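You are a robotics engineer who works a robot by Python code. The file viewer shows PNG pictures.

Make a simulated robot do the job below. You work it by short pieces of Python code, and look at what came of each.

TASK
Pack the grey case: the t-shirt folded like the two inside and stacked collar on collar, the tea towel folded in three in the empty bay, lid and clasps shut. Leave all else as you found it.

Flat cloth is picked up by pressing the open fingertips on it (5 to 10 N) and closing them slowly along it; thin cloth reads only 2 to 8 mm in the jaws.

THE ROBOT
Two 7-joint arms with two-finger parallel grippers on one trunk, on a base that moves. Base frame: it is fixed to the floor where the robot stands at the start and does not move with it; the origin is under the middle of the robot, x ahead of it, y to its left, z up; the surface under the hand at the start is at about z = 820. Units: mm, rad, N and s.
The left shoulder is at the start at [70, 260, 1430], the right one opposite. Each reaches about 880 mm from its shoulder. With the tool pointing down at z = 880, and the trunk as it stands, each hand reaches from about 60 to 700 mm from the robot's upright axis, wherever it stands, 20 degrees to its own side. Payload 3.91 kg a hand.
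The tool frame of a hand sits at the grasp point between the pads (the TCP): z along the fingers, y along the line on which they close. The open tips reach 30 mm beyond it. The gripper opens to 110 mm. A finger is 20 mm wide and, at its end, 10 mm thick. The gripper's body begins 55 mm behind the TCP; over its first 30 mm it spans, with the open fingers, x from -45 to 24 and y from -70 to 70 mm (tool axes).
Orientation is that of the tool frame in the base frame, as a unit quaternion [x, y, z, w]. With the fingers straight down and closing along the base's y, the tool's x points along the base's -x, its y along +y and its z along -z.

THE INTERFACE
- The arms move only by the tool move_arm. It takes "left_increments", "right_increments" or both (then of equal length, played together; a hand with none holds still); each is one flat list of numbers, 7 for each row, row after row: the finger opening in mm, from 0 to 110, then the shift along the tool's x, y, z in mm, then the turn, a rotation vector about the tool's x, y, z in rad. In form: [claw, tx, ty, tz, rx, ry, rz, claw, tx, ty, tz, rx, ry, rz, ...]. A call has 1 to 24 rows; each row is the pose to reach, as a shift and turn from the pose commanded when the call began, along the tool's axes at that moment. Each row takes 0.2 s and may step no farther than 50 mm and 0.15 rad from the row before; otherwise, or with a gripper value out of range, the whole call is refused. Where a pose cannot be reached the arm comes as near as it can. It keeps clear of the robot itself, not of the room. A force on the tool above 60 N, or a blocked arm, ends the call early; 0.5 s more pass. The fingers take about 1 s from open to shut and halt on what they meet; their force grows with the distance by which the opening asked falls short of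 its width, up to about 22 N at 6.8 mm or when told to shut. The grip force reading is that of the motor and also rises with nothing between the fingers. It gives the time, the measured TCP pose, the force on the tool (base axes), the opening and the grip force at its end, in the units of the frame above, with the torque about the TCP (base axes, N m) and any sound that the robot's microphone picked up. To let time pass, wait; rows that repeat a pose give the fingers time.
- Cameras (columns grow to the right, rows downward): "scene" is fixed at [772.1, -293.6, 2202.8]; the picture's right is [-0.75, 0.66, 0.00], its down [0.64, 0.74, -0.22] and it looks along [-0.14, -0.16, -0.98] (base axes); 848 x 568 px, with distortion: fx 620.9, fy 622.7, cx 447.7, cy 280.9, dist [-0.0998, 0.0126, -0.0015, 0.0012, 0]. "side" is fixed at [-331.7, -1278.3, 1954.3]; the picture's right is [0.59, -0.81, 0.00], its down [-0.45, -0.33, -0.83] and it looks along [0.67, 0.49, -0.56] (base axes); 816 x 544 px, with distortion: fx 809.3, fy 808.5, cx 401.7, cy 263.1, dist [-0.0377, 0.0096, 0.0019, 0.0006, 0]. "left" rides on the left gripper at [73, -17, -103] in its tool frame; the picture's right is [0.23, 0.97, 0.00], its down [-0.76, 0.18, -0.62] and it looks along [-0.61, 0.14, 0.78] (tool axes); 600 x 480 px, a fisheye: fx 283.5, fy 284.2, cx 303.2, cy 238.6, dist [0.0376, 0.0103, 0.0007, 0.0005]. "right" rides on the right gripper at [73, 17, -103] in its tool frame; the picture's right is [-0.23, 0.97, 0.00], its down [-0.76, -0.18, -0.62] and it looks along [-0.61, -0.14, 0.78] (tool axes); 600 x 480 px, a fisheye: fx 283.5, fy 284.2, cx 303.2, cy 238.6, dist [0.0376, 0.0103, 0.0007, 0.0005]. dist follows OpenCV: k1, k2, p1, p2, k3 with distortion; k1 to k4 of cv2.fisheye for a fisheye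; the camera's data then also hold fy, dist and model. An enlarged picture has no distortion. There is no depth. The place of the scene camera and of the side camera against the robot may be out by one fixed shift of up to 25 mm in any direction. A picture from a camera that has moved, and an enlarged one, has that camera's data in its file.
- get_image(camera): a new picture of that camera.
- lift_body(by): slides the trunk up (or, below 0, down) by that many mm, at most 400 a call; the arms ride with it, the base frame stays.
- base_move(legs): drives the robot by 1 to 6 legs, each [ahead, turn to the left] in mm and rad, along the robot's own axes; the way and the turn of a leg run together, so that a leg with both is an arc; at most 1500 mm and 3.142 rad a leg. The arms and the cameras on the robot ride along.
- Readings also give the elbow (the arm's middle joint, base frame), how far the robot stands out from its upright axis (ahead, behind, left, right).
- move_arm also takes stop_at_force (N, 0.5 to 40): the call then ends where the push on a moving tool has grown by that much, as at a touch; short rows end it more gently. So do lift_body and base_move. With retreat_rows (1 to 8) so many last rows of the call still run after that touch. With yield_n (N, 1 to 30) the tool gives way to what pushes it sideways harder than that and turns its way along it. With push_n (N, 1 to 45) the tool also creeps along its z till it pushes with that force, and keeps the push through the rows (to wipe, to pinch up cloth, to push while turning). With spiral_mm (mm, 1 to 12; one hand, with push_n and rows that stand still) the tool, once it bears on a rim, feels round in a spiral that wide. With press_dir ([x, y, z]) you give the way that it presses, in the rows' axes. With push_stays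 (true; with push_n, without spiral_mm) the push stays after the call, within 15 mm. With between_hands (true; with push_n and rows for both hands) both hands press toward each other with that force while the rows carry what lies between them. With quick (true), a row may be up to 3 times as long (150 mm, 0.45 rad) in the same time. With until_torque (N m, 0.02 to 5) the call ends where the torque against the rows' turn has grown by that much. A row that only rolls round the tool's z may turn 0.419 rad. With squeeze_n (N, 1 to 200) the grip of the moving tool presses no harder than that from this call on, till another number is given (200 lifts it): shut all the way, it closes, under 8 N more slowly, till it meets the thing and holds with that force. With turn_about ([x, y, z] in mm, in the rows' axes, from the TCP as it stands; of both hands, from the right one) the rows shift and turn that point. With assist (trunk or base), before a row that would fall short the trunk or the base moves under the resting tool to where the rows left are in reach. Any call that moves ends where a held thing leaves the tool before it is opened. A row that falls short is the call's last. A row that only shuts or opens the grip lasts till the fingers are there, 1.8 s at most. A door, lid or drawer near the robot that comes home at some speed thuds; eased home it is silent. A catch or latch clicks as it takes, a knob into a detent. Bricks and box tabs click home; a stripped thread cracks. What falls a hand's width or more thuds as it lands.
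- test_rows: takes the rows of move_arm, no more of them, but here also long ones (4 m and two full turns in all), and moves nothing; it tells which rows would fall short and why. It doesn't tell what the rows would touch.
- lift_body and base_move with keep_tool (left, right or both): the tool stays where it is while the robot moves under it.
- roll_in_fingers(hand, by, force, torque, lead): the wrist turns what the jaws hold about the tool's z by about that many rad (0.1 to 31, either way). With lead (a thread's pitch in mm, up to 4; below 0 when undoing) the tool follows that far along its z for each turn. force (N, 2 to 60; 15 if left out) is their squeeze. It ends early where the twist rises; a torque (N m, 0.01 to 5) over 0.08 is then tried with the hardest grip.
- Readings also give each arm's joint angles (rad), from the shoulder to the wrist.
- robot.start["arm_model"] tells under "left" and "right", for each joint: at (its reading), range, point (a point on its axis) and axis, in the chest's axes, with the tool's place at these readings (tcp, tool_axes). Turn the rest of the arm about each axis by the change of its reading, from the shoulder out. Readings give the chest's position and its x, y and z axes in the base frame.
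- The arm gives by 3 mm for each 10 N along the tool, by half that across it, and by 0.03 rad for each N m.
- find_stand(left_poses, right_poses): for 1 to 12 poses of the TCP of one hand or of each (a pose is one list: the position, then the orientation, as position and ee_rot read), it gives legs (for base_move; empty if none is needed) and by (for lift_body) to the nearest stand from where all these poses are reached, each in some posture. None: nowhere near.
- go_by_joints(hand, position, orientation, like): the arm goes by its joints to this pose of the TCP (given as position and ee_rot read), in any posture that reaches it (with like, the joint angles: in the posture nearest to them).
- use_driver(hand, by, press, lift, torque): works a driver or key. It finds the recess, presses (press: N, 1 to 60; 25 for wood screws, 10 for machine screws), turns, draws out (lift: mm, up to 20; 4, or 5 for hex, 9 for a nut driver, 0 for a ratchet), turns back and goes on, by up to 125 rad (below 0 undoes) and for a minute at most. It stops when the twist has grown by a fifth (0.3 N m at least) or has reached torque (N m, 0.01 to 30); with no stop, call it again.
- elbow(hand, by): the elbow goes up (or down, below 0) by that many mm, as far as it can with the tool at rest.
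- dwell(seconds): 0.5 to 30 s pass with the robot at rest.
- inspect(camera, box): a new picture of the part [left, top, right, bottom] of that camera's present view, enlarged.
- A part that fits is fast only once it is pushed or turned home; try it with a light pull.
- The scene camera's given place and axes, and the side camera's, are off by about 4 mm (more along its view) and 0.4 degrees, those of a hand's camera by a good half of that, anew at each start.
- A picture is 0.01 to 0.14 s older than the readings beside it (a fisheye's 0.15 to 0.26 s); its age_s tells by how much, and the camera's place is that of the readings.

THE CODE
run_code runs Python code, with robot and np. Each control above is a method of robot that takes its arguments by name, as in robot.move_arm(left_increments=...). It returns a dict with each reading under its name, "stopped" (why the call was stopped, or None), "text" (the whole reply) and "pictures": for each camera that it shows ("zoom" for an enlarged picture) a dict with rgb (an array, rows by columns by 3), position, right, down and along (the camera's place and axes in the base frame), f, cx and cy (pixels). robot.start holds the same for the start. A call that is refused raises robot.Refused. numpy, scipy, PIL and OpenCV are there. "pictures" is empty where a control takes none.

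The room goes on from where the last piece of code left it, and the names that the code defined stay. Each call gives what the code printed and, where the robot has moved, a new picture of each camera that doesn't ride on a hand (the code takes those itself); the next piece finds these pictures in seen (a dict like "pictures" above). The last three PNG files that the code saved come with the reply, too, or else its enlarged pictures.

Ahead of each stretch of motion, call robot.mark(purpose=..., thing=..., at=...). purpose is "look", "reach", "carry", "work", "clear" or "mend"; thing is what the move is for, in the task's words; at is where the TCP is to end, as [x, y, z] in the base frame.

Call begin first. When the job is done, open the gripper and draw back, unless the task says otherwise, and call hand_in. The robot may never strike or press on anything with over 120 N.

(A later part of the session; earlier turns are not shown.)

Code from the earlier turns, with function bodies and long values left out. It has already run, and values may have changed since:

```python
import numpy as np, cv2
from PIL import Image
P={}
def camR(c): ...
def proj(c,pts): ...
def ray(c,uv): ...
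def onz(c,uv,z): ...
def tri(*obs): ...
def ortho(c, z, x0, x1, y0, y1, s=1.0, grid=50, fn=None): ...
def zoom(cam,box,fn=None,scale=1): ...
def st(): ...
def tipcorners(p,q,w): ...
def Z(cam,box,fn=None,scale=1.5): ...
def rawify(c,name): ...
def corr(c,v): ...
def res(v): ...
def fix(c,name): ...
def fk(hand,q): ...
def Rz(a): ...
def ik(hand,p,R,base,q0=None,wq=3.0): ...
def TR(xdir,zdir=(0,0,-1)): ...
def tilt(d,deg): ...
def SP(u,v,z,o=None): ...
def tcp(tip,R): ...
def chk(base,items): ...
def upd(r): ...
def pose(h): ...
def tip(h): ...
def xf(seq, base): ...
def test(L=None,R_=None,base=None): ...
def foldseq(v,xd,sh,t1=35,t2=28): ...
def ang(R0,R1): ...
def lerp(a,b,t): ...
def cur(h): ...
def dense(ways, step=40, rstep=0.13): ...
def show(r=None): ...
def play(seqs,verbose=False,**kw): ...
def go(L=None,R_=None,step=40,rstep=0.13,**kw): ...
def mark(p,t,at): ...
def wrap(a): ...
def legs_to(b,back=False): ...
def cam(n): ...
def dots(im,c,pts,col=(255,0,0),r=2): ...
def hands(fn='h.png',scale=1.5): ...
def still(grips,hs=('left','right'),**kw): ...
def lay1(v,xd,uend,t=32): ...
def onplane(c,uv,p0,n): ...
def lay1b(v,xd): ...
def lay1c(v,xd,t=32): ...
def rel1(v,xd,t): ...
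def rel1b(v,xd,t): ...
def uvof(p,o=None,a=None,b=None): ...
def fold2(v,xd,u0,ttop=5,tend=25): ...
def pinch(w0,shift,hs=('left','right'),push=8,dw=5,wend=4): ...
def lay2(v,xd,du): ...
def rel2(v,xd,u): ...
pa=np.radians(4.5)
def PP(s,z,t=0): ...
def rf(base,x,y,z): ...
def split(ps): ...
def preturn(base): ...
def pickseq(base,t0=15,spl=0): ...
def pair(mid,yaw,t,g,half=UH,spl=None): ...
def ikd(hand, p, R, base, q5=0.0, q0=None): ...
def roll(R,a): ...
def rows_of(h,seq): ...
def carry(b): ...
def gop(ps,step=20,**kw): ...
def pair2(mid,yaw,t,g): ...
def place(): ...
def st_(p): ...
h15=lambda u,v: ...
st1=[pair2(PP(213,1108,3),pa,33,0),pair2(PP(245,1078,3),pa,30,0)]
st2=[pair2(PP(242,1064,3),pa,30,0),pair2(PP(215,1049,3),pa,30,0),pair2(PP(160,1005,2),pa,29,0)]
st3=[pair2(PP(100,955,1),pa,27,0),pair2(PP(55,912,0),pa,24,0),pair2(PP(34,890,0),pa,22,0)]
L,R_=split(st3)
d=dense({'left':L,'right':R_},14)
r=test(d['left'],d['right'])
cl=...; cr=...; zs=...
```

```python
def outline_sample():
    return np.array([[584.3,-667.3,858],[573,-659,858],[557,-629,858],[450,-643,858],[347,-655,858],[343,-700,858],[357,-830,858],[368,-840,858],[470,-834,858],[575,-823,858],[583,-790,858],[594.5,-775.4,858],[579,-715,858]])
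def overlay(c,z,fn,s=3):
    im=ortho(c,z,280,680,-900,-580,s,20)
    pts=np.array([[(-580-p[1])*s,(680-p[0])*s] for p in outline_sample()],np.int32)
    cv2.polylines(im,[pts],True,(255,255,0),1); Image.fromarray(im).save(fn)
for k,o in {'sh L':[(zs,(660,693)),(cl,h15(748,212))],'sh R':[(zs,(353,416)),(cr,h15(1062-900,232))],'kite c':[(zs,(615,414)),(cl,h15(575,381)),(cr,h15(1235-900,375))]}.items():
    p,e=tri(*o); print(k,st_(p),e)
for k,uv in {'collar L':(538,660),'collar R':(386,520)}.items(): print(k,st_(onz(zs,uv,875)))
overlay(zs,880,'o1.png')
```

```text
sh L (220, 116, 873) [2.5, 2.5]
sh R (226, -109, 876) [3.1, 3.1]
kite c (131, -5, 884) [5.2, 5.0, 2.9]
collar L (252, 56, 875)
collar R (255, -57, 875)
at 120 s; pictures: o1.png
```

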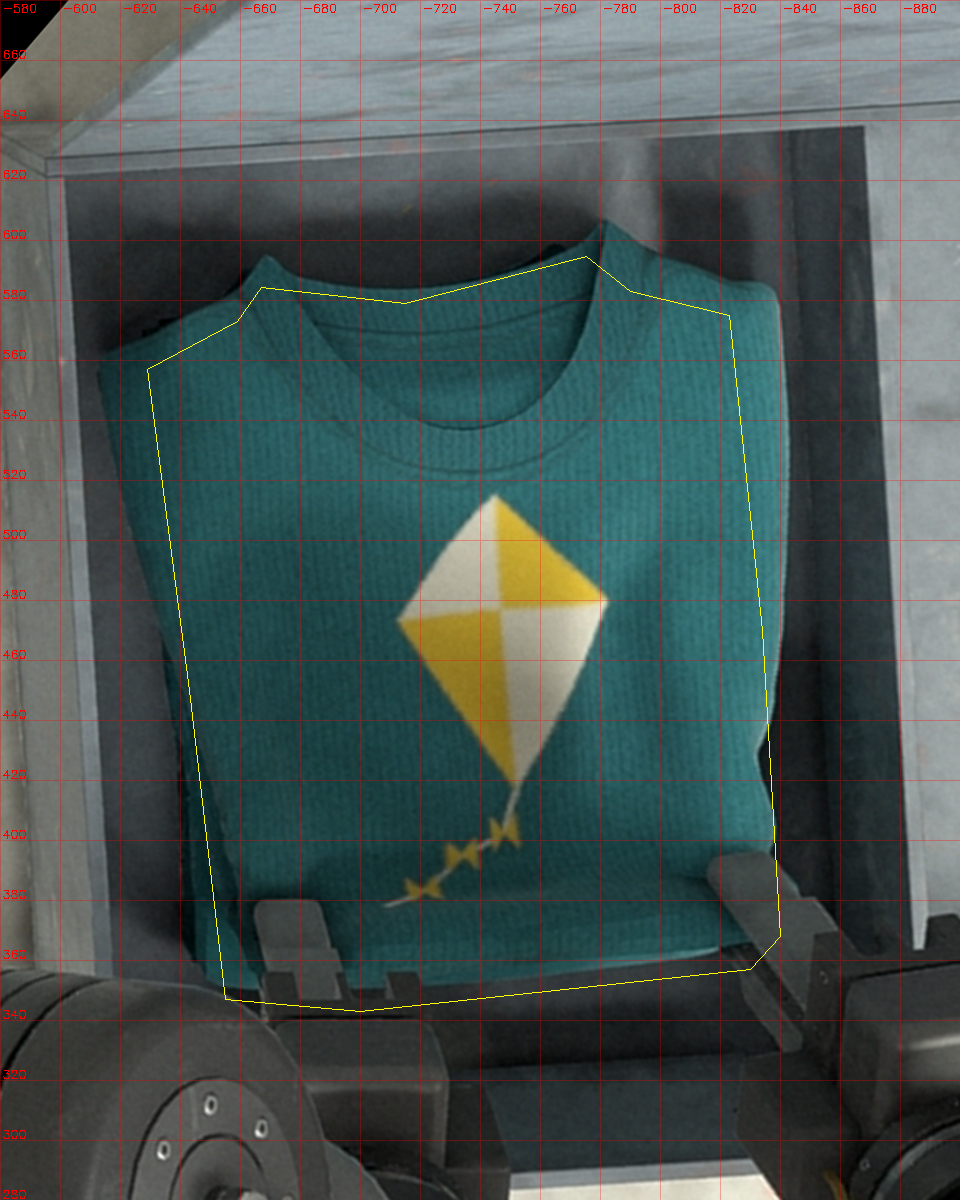

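```python
fin=[pair2(PP(25,884,1),pa,22,0),pair2(PP(23,881,1),pa,22,0)]
rel=[pair2(PP(23,883,1),pa,22,30),pair2(PP(23,883,1),pa,22,30),pair2(PP(14,897,1),pa,18,30),pair2(PP(8,915,1),pa,13,30),pair2(PP(20,965,1),pa,10,30)]
L,R_=split(fin+rel); d=dense({'left':L,'right':R_},20); r=test(d['left'],d['right'])
if 'every' in r['text']:
    gop(fin,step=7); show()
    mark('clear','t-shirt',tcp(*rel[-1][1][:2]))
    gop(rel,step=18); show()
    cl,cr=hands(); zs=Z('scene',[320,90,540,290],'z2.png',1.5); overlay(zs,880,'o1.png')
```

```text
every row is in reach
left: tip [ 364.4 -667.4  881.8] z [ 0.38 -0.08 -0.92] F [ 1.2 -0.1  3. ] w 7.0 gf 15.7 q [ 1.17 -0.14 -2.25  1.81 -1.2  -0.91  2.18] elb [427.0, -511.0, 1267.0]
right: tip [ 376.6 -816.5  881.7] z [ 0.37  0.13 -0.92] F [0.9 0.  1.4] w 7.8 gf 21.2 q [ 1.12  0.41 -2.15  1.99 -0.65 -1.    1.06] elb [361.0, -1080.0, 1259.0]
base [7.2, -665.5, -0.076] chest z 1429.0 t 121.3 stopped None
left: tip [ 360.1 -667.9  964.2] z [ 0.18 -0.09 -0.98] F [ 0.3 -0.2 -0.1] w 29.9 gf 0.1 q [ 1.36 -0.04 -2.06  2.02 -1.24 -0.58  2.21] elb [460.1, -482.0, 1338.0]
right: tip [ 373.2 -817.5  964.5] z [ 0.16  0.12 -0.98] F [-0.2 -0.3 -0.3] w 29.8 gf 0.1 q [ 1.36  0.37 -2.05  2.14 -1.06 -0.63  1.49] elb [399.0, -1066.0, 1339.0]
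base [7.2, -665.5, -0.076] chest z 1429.1 t 123.4 stopped None
at 123 s; pictures: scene, side, h.png, z2.png, o1.png
```

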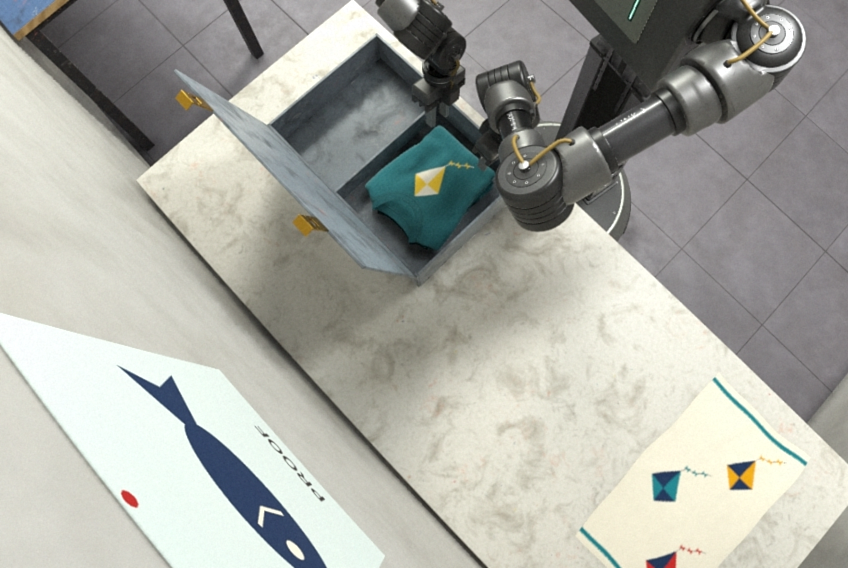

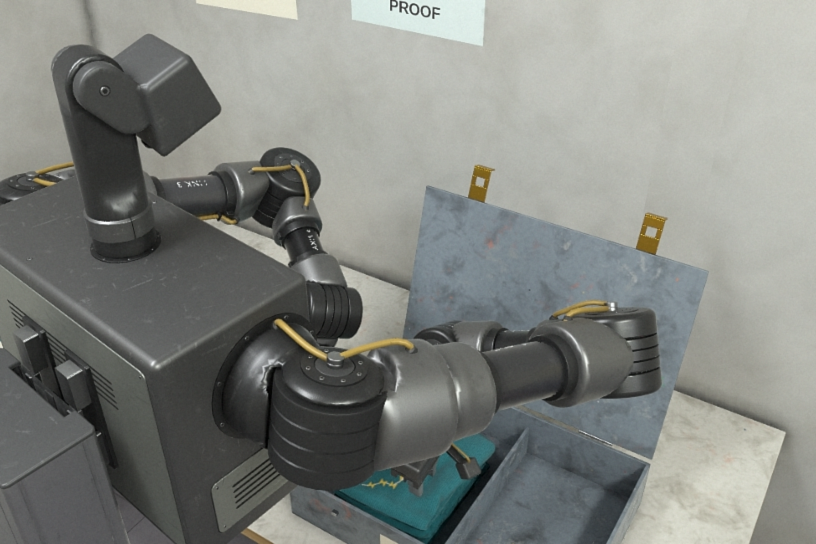

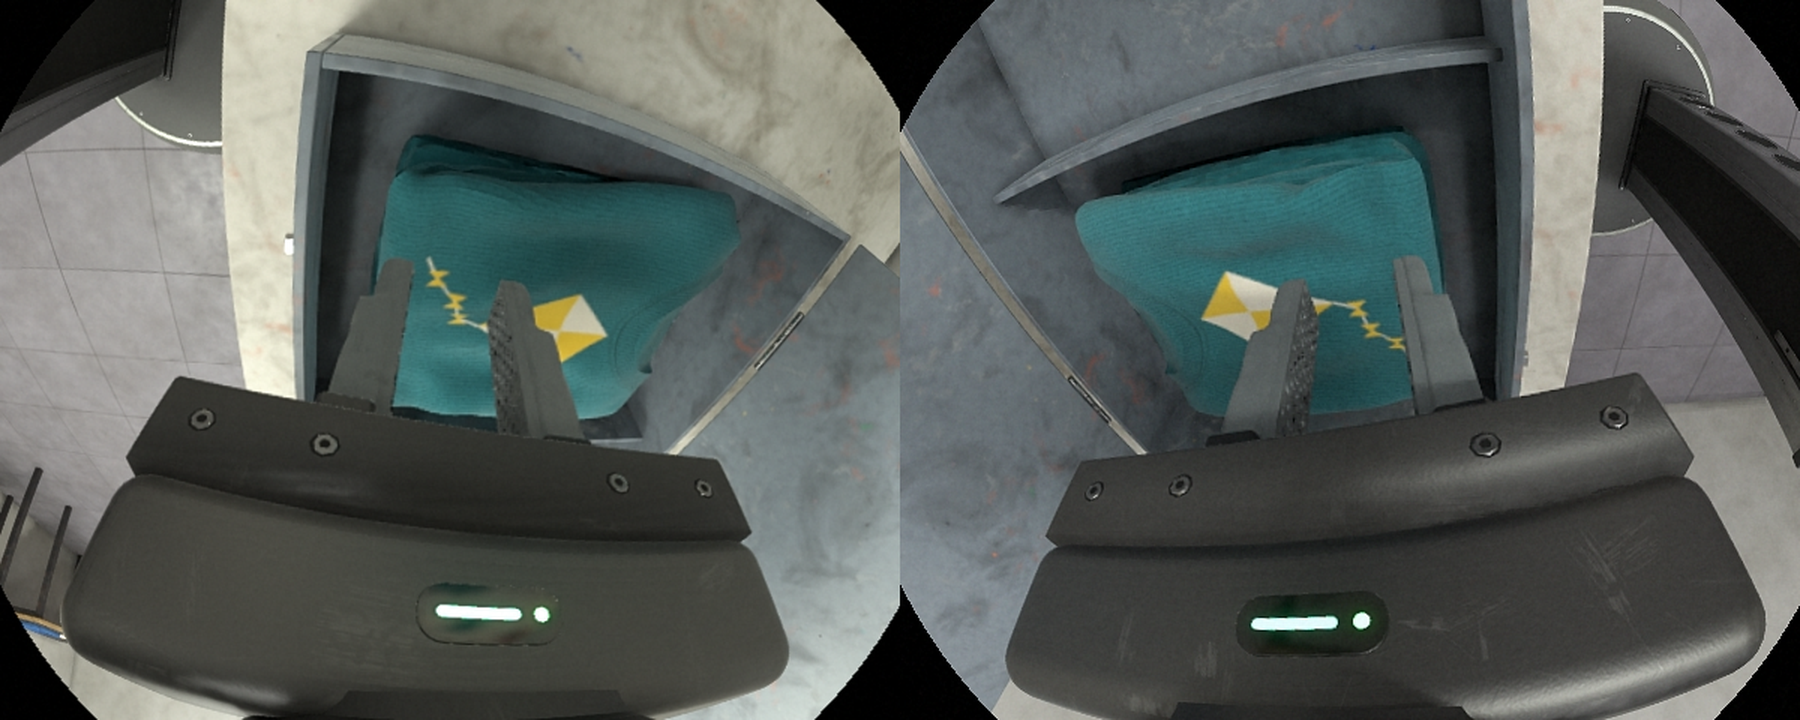

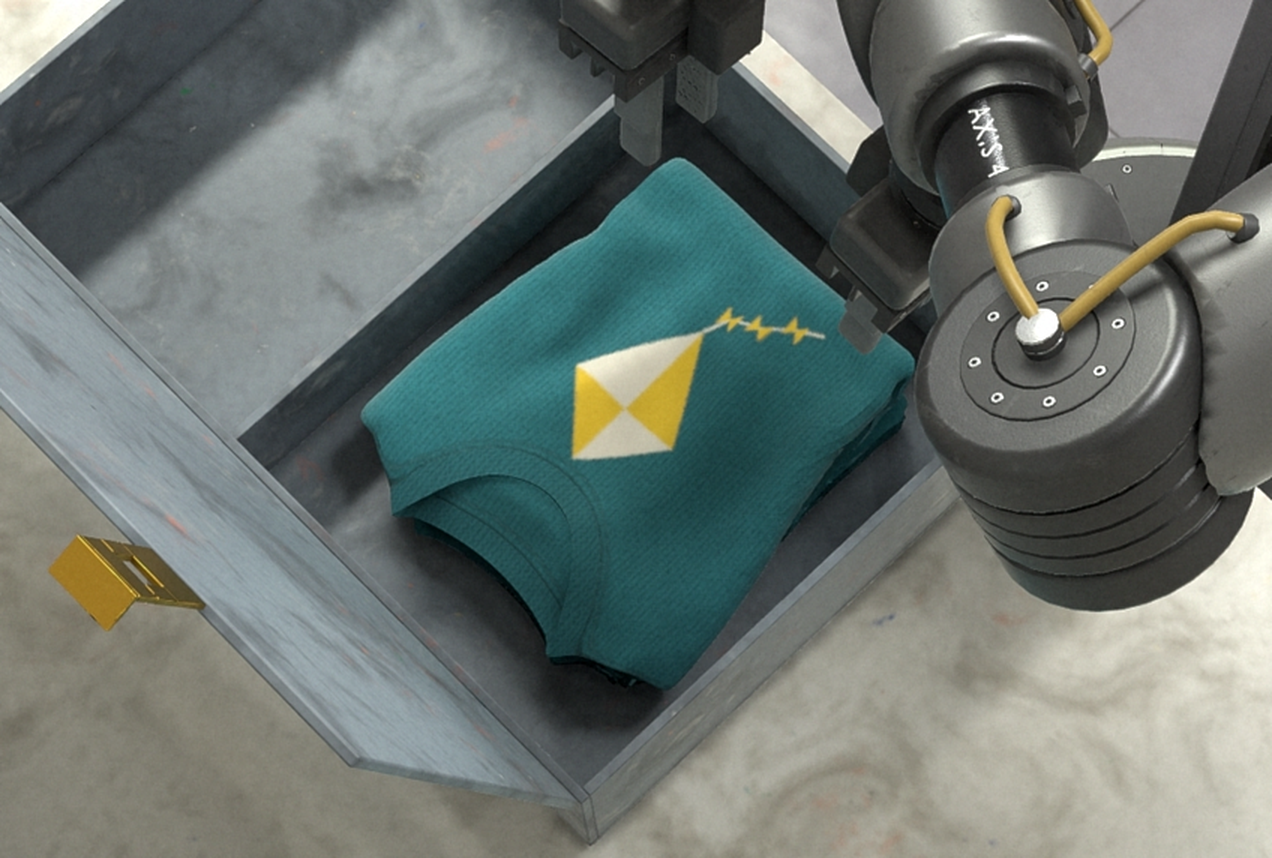

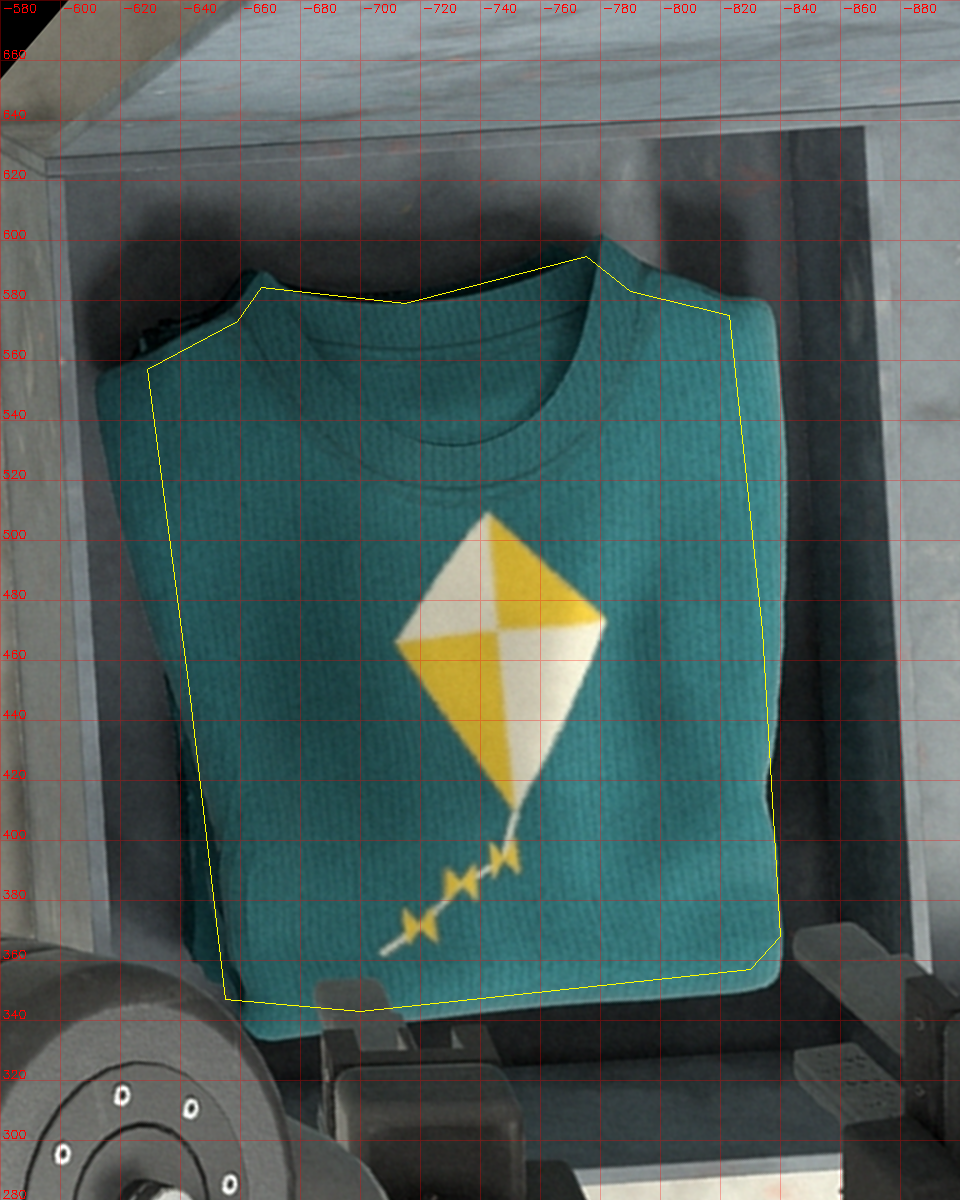

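```python
zt=Z('scene',[560,340,848,568],'z1.png',1.6)
ortho(zt,821,180,780,-50,480,2,20,'o1.png')
cL0=P['left']; ortho(cL0,821,180,780,-50,480,2,20,'o2.png');
```

```text
at 123 s; pictures: z1.png, o1.png, o2.png
```

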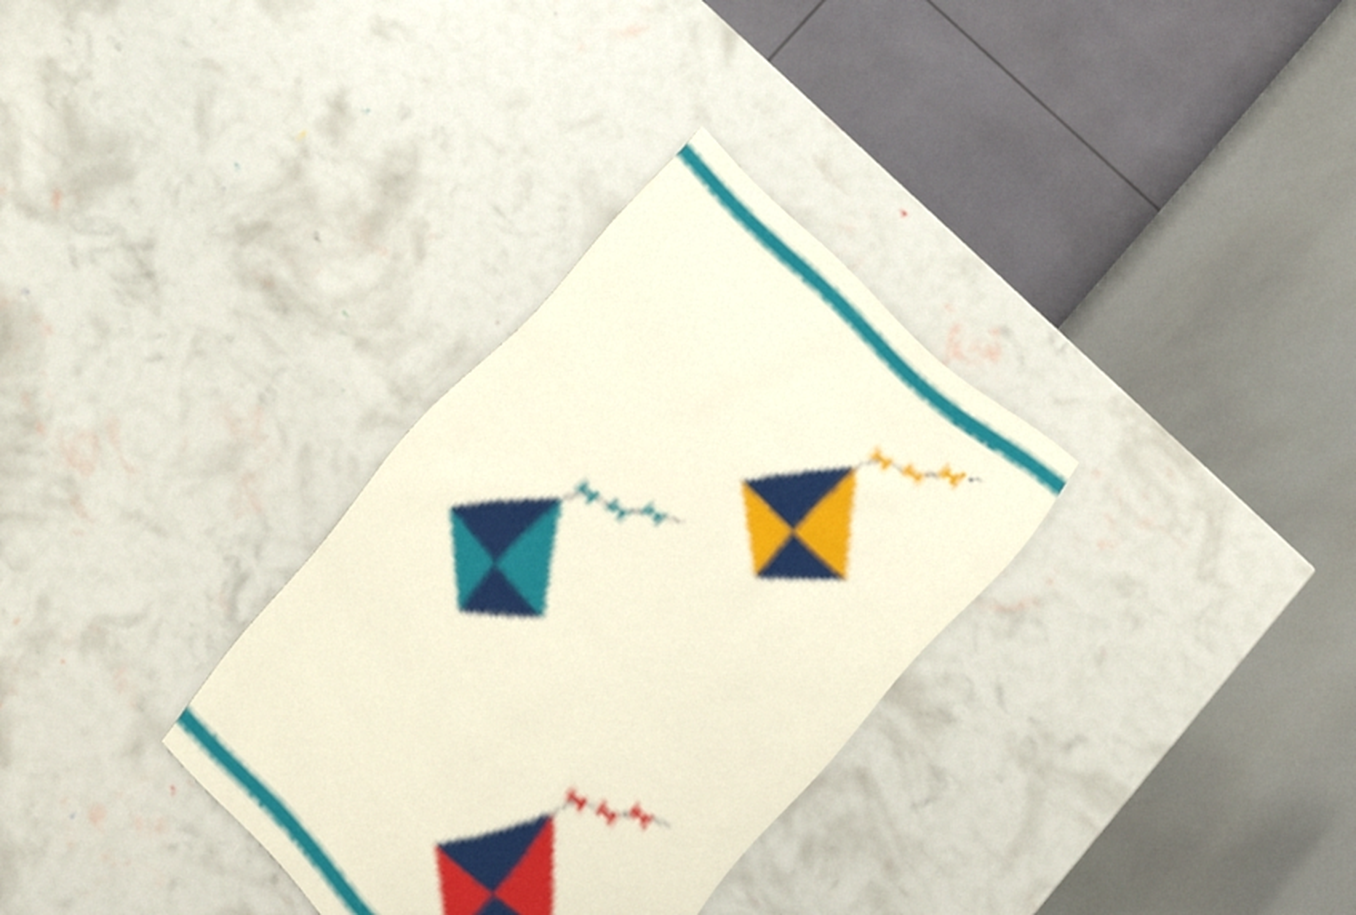

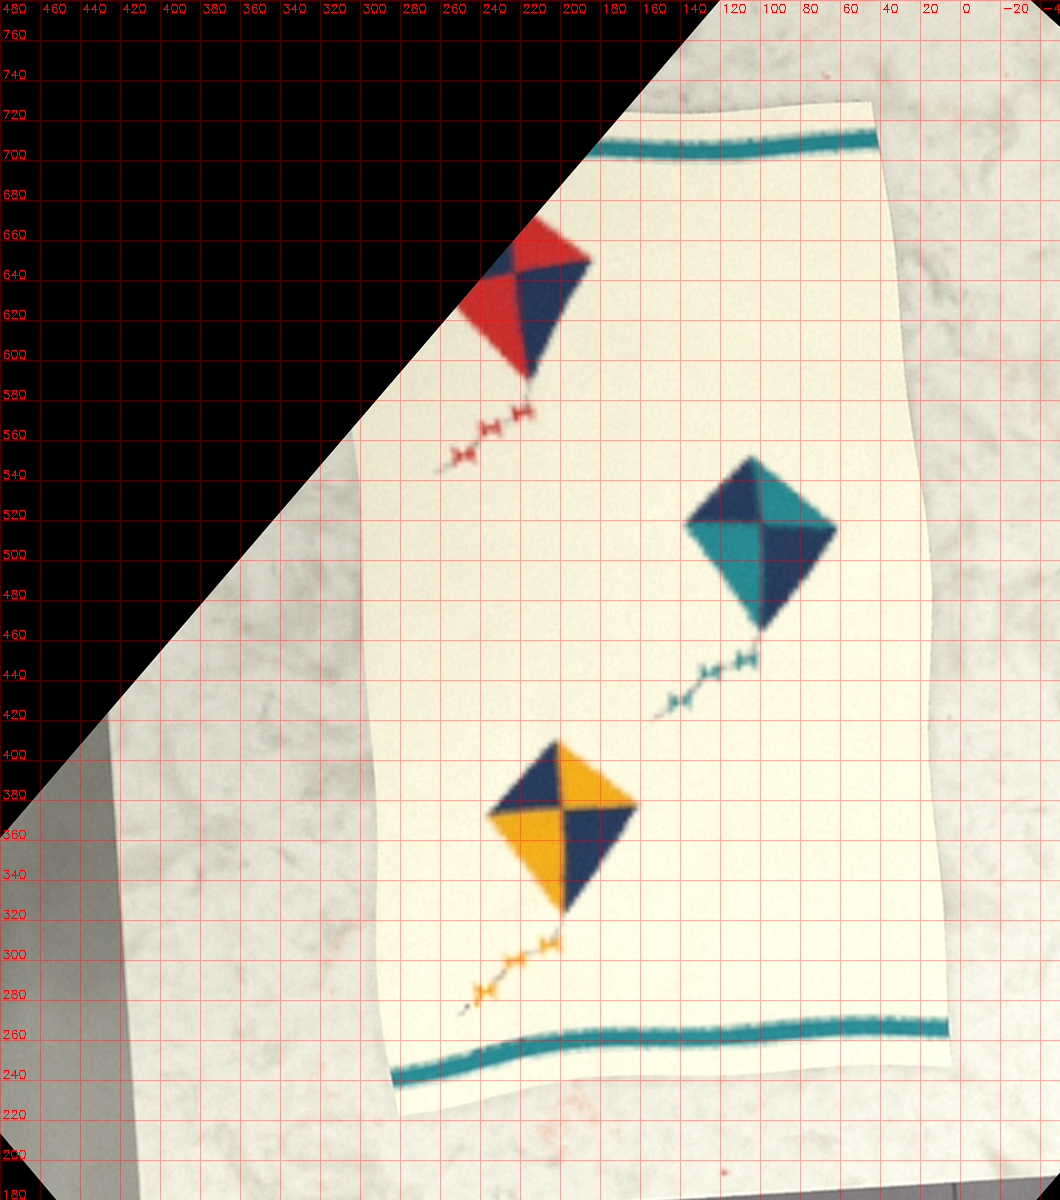

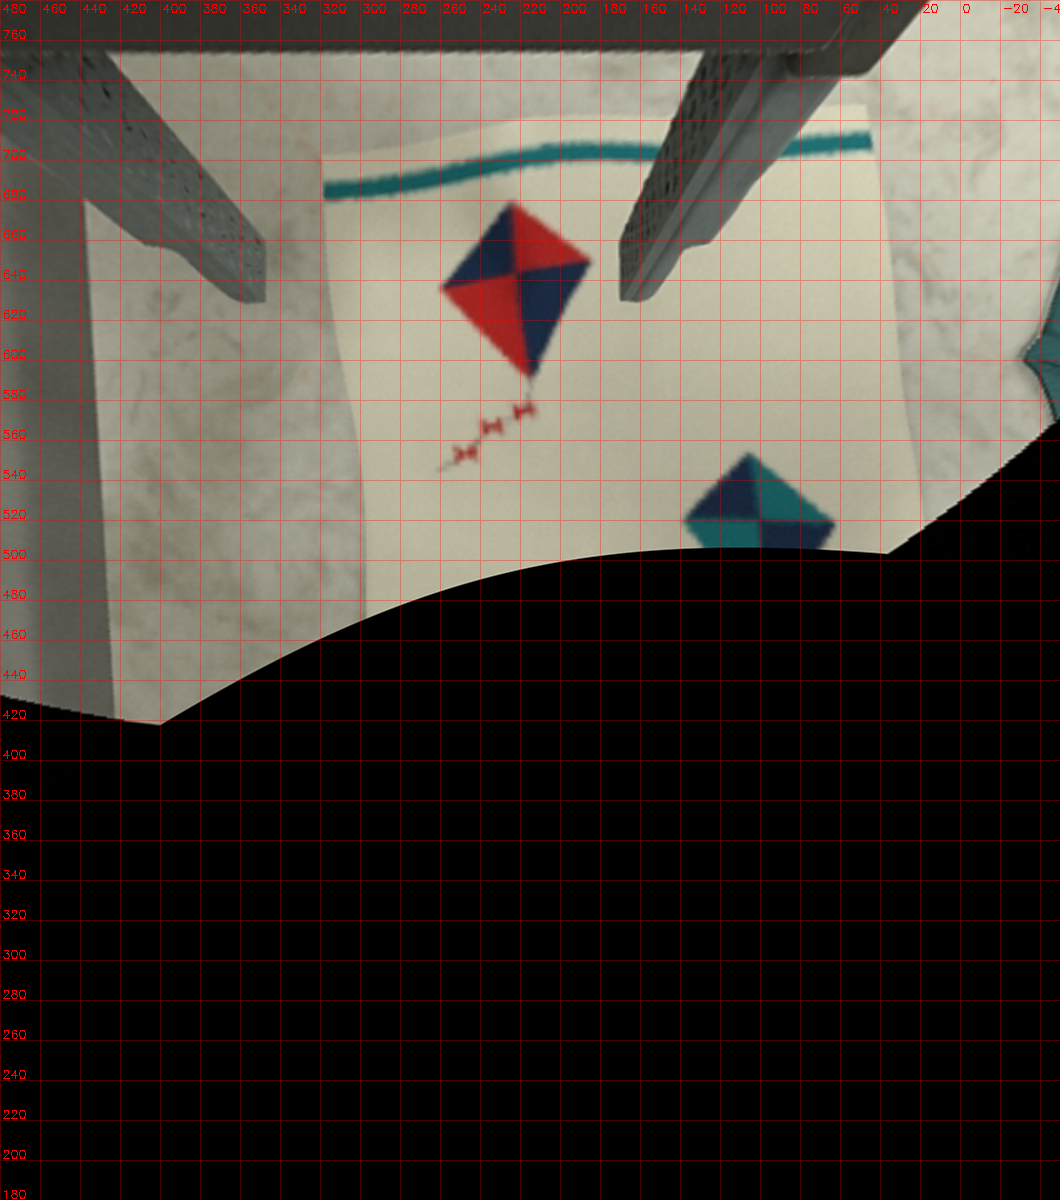

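```python
print('wall',onz(zt,(1060,329),0).round(),onz(zt,(1345,0),0).round())
ta=np.radians(4.6); tx=np.array([np.cos(ta),np.sin(ta),0]); ty=np.array([-np.sin(ta),np.cos(ta),0])
TO=np.array([238.,143.,0])   # middle of the near edge
def TP(a,b,z): p=TO+a*tx+b*ty; p[2]=z; return p
def ab(p): return round(float((p-TO)@tx),1),round(float((p-TO)@ty),1)
for k,p in {'NR':(247,4.5),'NL':(222,281),'FR':(729,44.5),'FL':(703,319),'R@410':(410,15.5),'L@387':(387,292),'R@570':(570,25),'L@548':(548,302)}.items(): print(k,ab(np.array(p+(0,))))
def tp(mid,yaw,t,g,half=116,side=0):
    # both cameras to the right; side = lean of the tops toward the right (deg)
    f=np.array([np.cos(yaw),np.sin(yaw),0]); l=np.array([-f[1],f[0],0]); mid=np.array(mid,float)
    z=tilt(f,t)+l*np.tan(np.radians(side)); z/=np.linalg.norm(z); y=np.cross(tilt(f,t),-l); y-=z*(y@z); y/=np.linalg.norm(y)
    R=np.stack([np.cross(y,z),y,z],1)
    return (mid+half*l,R,g),(mid-half*l,R,g)
def tseq(): return [tp(TP(161,-3,890),ta,8,40),tp(TP(161,-3,824),ta,0,40),tp(TP(280,-3,990),ta,20,0),tp(TP(90,-3,832),ta,28,0),tp(TP(70,-3,880),ta,15,30),tp(TP(230,-3,870),ta,0,40),tp(TP(230,-3,824),ta,0,40),tp(TP(230,-3,1090),ta,30,0)]
for base in [(-90,-20,0.3),(-80,-80,0.4),(-100,40,0.2)]:
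    L,R_=split(tseq()); h=base[2]; f=Rz(h)@[1,0,0]
    pre=[(rf(base,430,130,950),TR(Rz(h)@[-1,0.6,0],tilt(f,25)),40),(rf(base,480,170,920),TR(Rz(h)@[-1,-0.6,0],tilt(f,25)),40)]
    preR=[(rf(base,430,-170,950),TR(Rz(h)@[0,-1,0],tilt(f,15)),40),(rf(base,480,-170,920),TR(Rz(h)@[0,-1,0],tilt(f,12)),40)]
    print(base); test(pre+L,preR+R_,base)
```

```text
wall [-182.  541.    0.] [-622.  513.    0.]
NR (-2.1, -138.8)
NL (-4.9, 138.8)
FR (481.5, -137.6)
FL (477.6, 138.1)
R@410 (161.2, -140.9)
L@387 (160.5, 136.6)
R@570 (321.5, -144.2)
L@548 (321.8, 133.6)
(-90, -20, 0.3)
left hand would fall short: row 3 (row 3: joint 5, 7 at its end (1 is at the shoulder); short by 76.0 mm and 0.785 rad; another posture of the arm reaches the last pose; with assist the robot looks for a place from which the rows are in reach)
(-80, -80, 0.4)
left hand would fall short: row 3, 9 (row 3: joint 5, 7 at its end (1 is at the shoulder); short by 95.0 mm and 0.698 rad; another posture of the arm reaches the last pose; with assist the robot looks for a place from which the rows are in reach)
(-100, 40, 0.2)
left hand would fall short: row 3, 4 (row 3: joint 5, 7 at its end (1 is at the shoulder); short by 67.0 mm and 0.89 rad; another posture of the arm reaches the last pose; with assist the robot looks for a place from which the rows are in reach)
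at 123 s; pictures: scene, side
```

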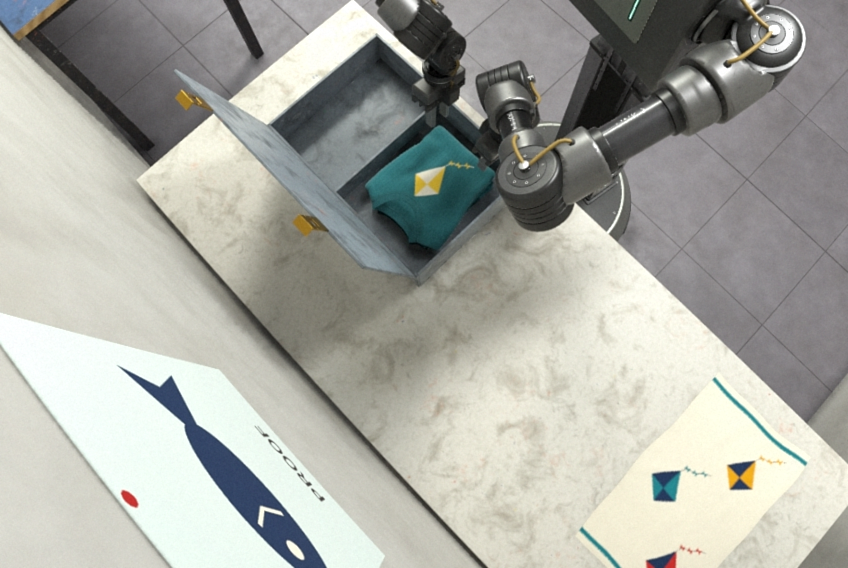

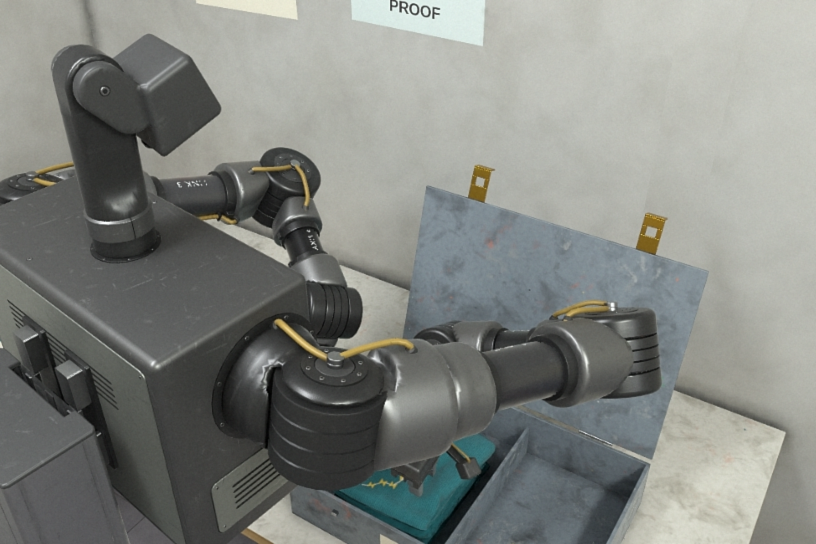

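```python
import inspect as _ins
show()
r=robot.get_image(camera='scene'); 
from PIL import Image
Image.fromarray(r['pictures']['scene']['rgb']).save('s.png')
r2=robot.get_image(camera='side'); 
Image.fromarray(r2['pictures']['side']['rgb']).save('d.png')
```

```text
left: tip [ 360.1 -667.9  964.2] z [ 0.18 -0.09 -0.98] F [ 0.3 -0.2 -0.1] w 29.9 gf 0.1 q [ 1.36 -0.04 -2.06  2.02 -1.24 -0.58  2.21] elb [460.1, -482.0, 1338.0]
right: tip [ 373.2 -817.5  964.5] z [ 0.16  0.12 -0.98] F [-0.2 -0.3 -0.3] w 29.8 gf 0.1 q [ 1.36  0.37 -2.05  2.14 -1.06 -0.63  1.49] elb [399.0, -1066.0, 1339.0]
base [7.2, -665.5, -0.076] chest z 1429.1 t 123.4 stopped None
at 123 s; pictures: s.png, d.png
```

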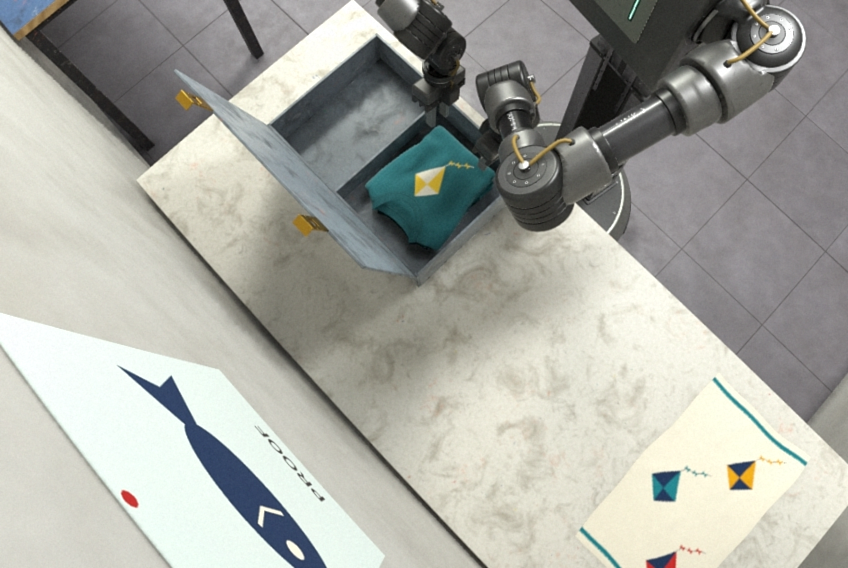

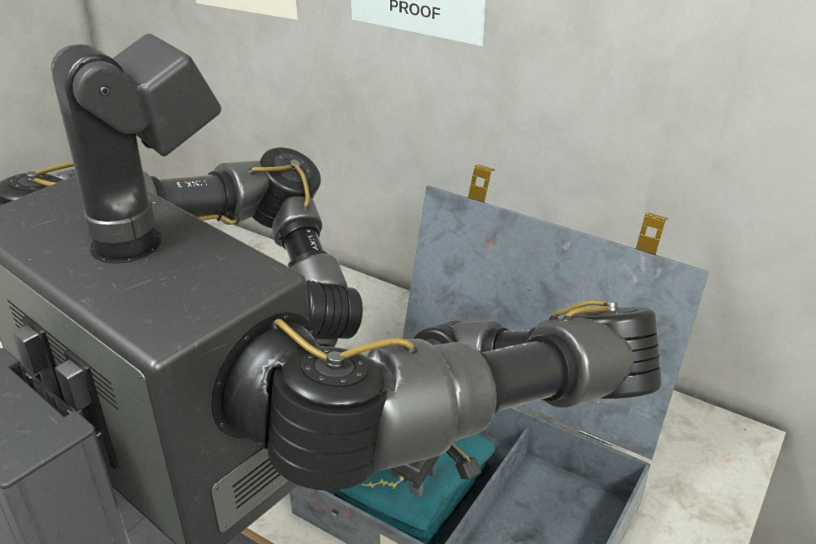

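```python
HF=108; BM=-3
def tq(mid,yaw,t,g,half=HF,ll=0,lr=0):
    # ll, lr: tips lean toward the pair's left by that many degrees
    f=np.array([np.cos(yaw),np.sin(yaw),0]); l=np.array([-f[1],f[0],0]); mid=np.array(mid,float); t=np.radians(t)
    z0=np.sin(t)*f-np.cos(t)*np.array([0,0,1.]); out=[]
    for s,le in((1,ll),(-1,lr)):
        le=np.radians(le); z=np.cos(le)*z0+np.sin(le)*l; x=s*(np.cos(le)*l-np.sin(le)*z0)
        out.append((mid+s*half*l,np.stack([x,np.cross(z,x),z],1),g))
    return tuple(out)
print(ta, TP(161,BM,830), tx, ty)
def F1(a,z,t,g): return tq(TP(a,BM,z),ta,t,g)
seq1=[F1(171,900,5,40),F1(171,822,0,40),F1(215,900,0,0),F1(290,988,10,0),F1(200,920,15,0),F1(75,832,28,0),F1(60,880,15,30),F1(210,860,0,38),F1(210,822,0,38),F1(210,980,10,0),F1(220,1090,30,0)]
for b in [(-90,-20,0.3),(-60,-80,0.45),(-10,-150,0.62)]:
    print('stand',b)
    L,R_=split(seq1); r=test(L,R_,base=b)
```

```text
0.08028514559173916 [398.7219962  152.92169018 830.        ] [0.99677888 0.08019892 0.        ] [-0.08019892  0.99677888  0.        ]
stand (-90, -20, 0.3)
every row is in reach
stand (-60, -80, 0.45)
every row is in reach
stand (-10, -150, 0.62)
every row is in reach
at 123 s; pictures: scene, side
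```

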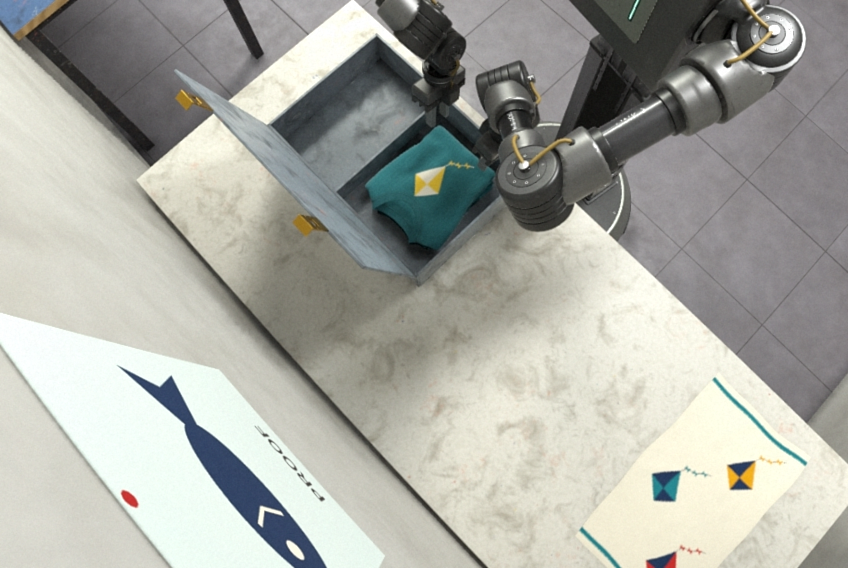

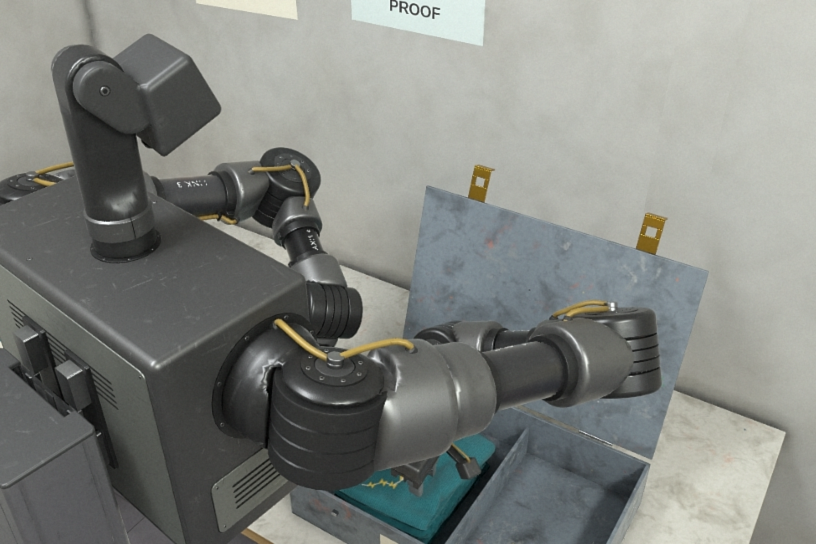

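```python
ca=np.radians(3.6); ex=np.array([np.cos(ca),np.sin(ca),0]); ey=np.array([-ex[1],ex[0],0])
BC=np.array([485,-985,0.])
def BP(u,v,z): return BC+u*ex+v*ey+[0,0,z]
def FB(v,z,t,g,u=-8,ll=15,lr=8): return tq(BP(u,v,z),ca-np.pi/2,t,g,ll=ll,lr=lr)
seq2=[FB(-20,1090,25,0,u=-30),FB(-85,990,8,0),FB(-85,965,5,0),FB(-20,915,8,0),FB(65,850,12,0),FB(65,852,12,28),FB(70,980,5,28)]
def chain(parts):
    L=[];R_=[]
    for s,b in parts:
        l,r=split(s); L+=xf(l,b); R_+=xf(r,b)
    return L,R_
b1=(-60,-80,0.45)
s1=[F1(171,822,0,40),F1(290,988,10,0),F1(75,832,28,0),F1(210,822,0,38),F1(220,1090,30,0)]
for b2 in [(50,-690,-0.7),(70,-620,-0.85),(90,-600,-1.0),(30,-750,-0.55)]:
    print(b2); L,R_=chain([(s1,b1),(seq2,b2)]); test(L,R_)
```

```text
(50, -690, -0.7)
every row is in reach
(70, -620, -0.85)
every row is in reach
(90, -600, -1.0)
every row is in reach
(30, -750, -0.55)
right hand would fall short: row 6, 7 (row 6: joint 5, 7 at its end (1 is at the shoulder); short by 36.0 mm and 0.157 rad; the last pose is in reach with the trunk moved by -400.0 mm; with assist the robot looks for a place from which the rows are in reach)
at 123 s; pictures: scene, side
```

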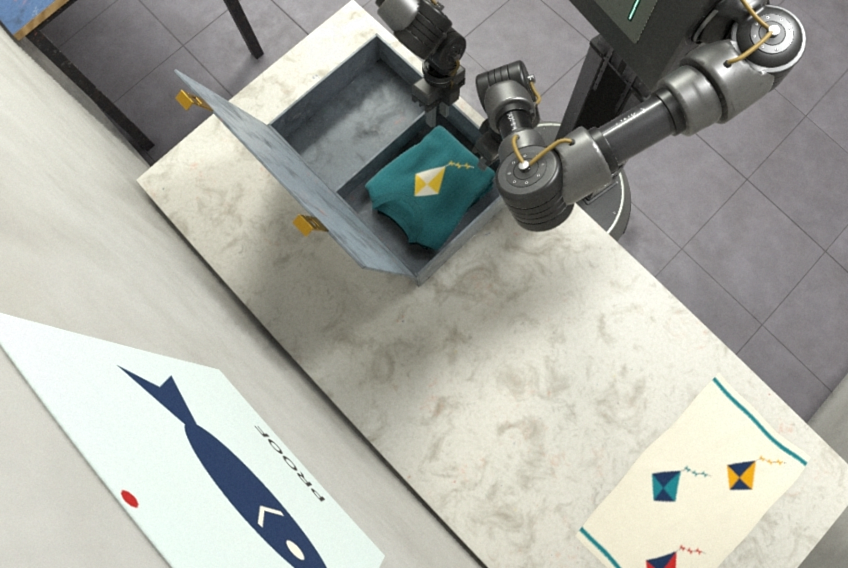

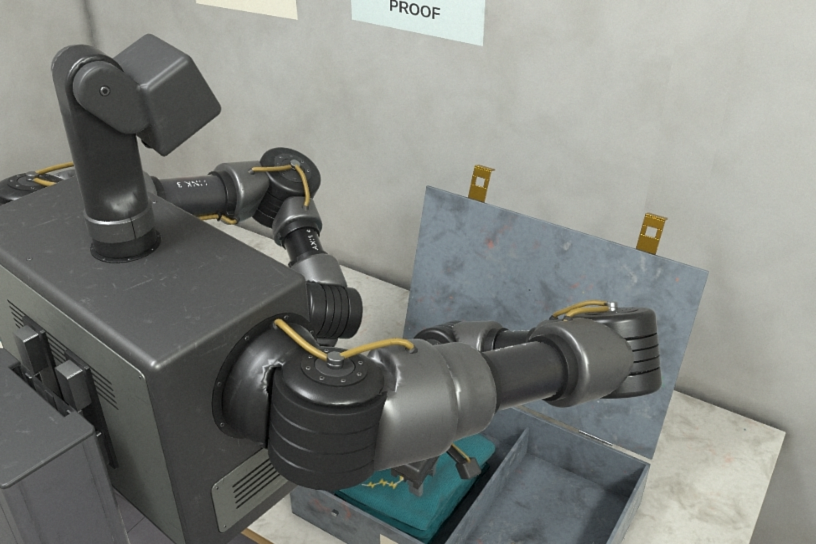

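```python
b1=(-60,-80,0.45)
mark('reach','tea towel',tcp(TP(171,BM,822),np.diag([-1.,1,-1])))
lg=legs_to(b1); print(lg)
r=upd(robot.base_move(legs=lg)); show()
if not r['stopped']:
    w=[F1(171,880,0,40)]
    L,R_=split(w); t=test(L,R_)
    if 'every' in t['text']:
        gop(w,step=40); show(); cl,cr=hands()
```

```text
[[0, 1.761069999307665], [589.343779130653, 0], [0, -1.2350699993076646]]
left: tip [274.9  95.6 963.7] z [ 0.2   0.01 -0.98] F [ 0.   0.  -0.2] w 29.9 gf 0.1 q [ 1.36 -0.04 -2.06  2.01 -1.24 -0.58  2.2 ] elb [275.0, 307.0, 1336.9]
right: tip [355.7 -30.9 964.2] z [ 0.09  0.18 -0.98] F [0.2 0.1 0.1] w 29.8 gf 0.0 q [ 1.36  0.37 -2.05  2.14 -1.07 -0.63  1.5 ] elb [496.0, -237.0, 1338.0]
base [-36.5, -62.1, 0.409] chest z 1429.2 t 134.2 stopped None
every row is in reach
left: tip [400.3 261.9 880.5] z [-0. -0. -1.] F [ 0.3 -0.2  0. ] w 41.0 gf 0.0 q [ 1.32  0.13 -2.14  1.2  -0.92 -0.03  0.81] elb [246.1, 366.0, 1319.0]
right: tip [417.4  46.1 880.4] z [-0.  0. -1.] F [0.  0.  0.1] w 38.4 gf 0.1 q [ 1.22  0.13 -1.97  1.41 -1.07 -0.27  1.61] elb [461.0, -156.0, 1290.0]
base [-36.5, -62.1, 0.411] chest z 1430.4 t 136.4 stopped None
at 136 s; pictures: scene, side, h.png
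```

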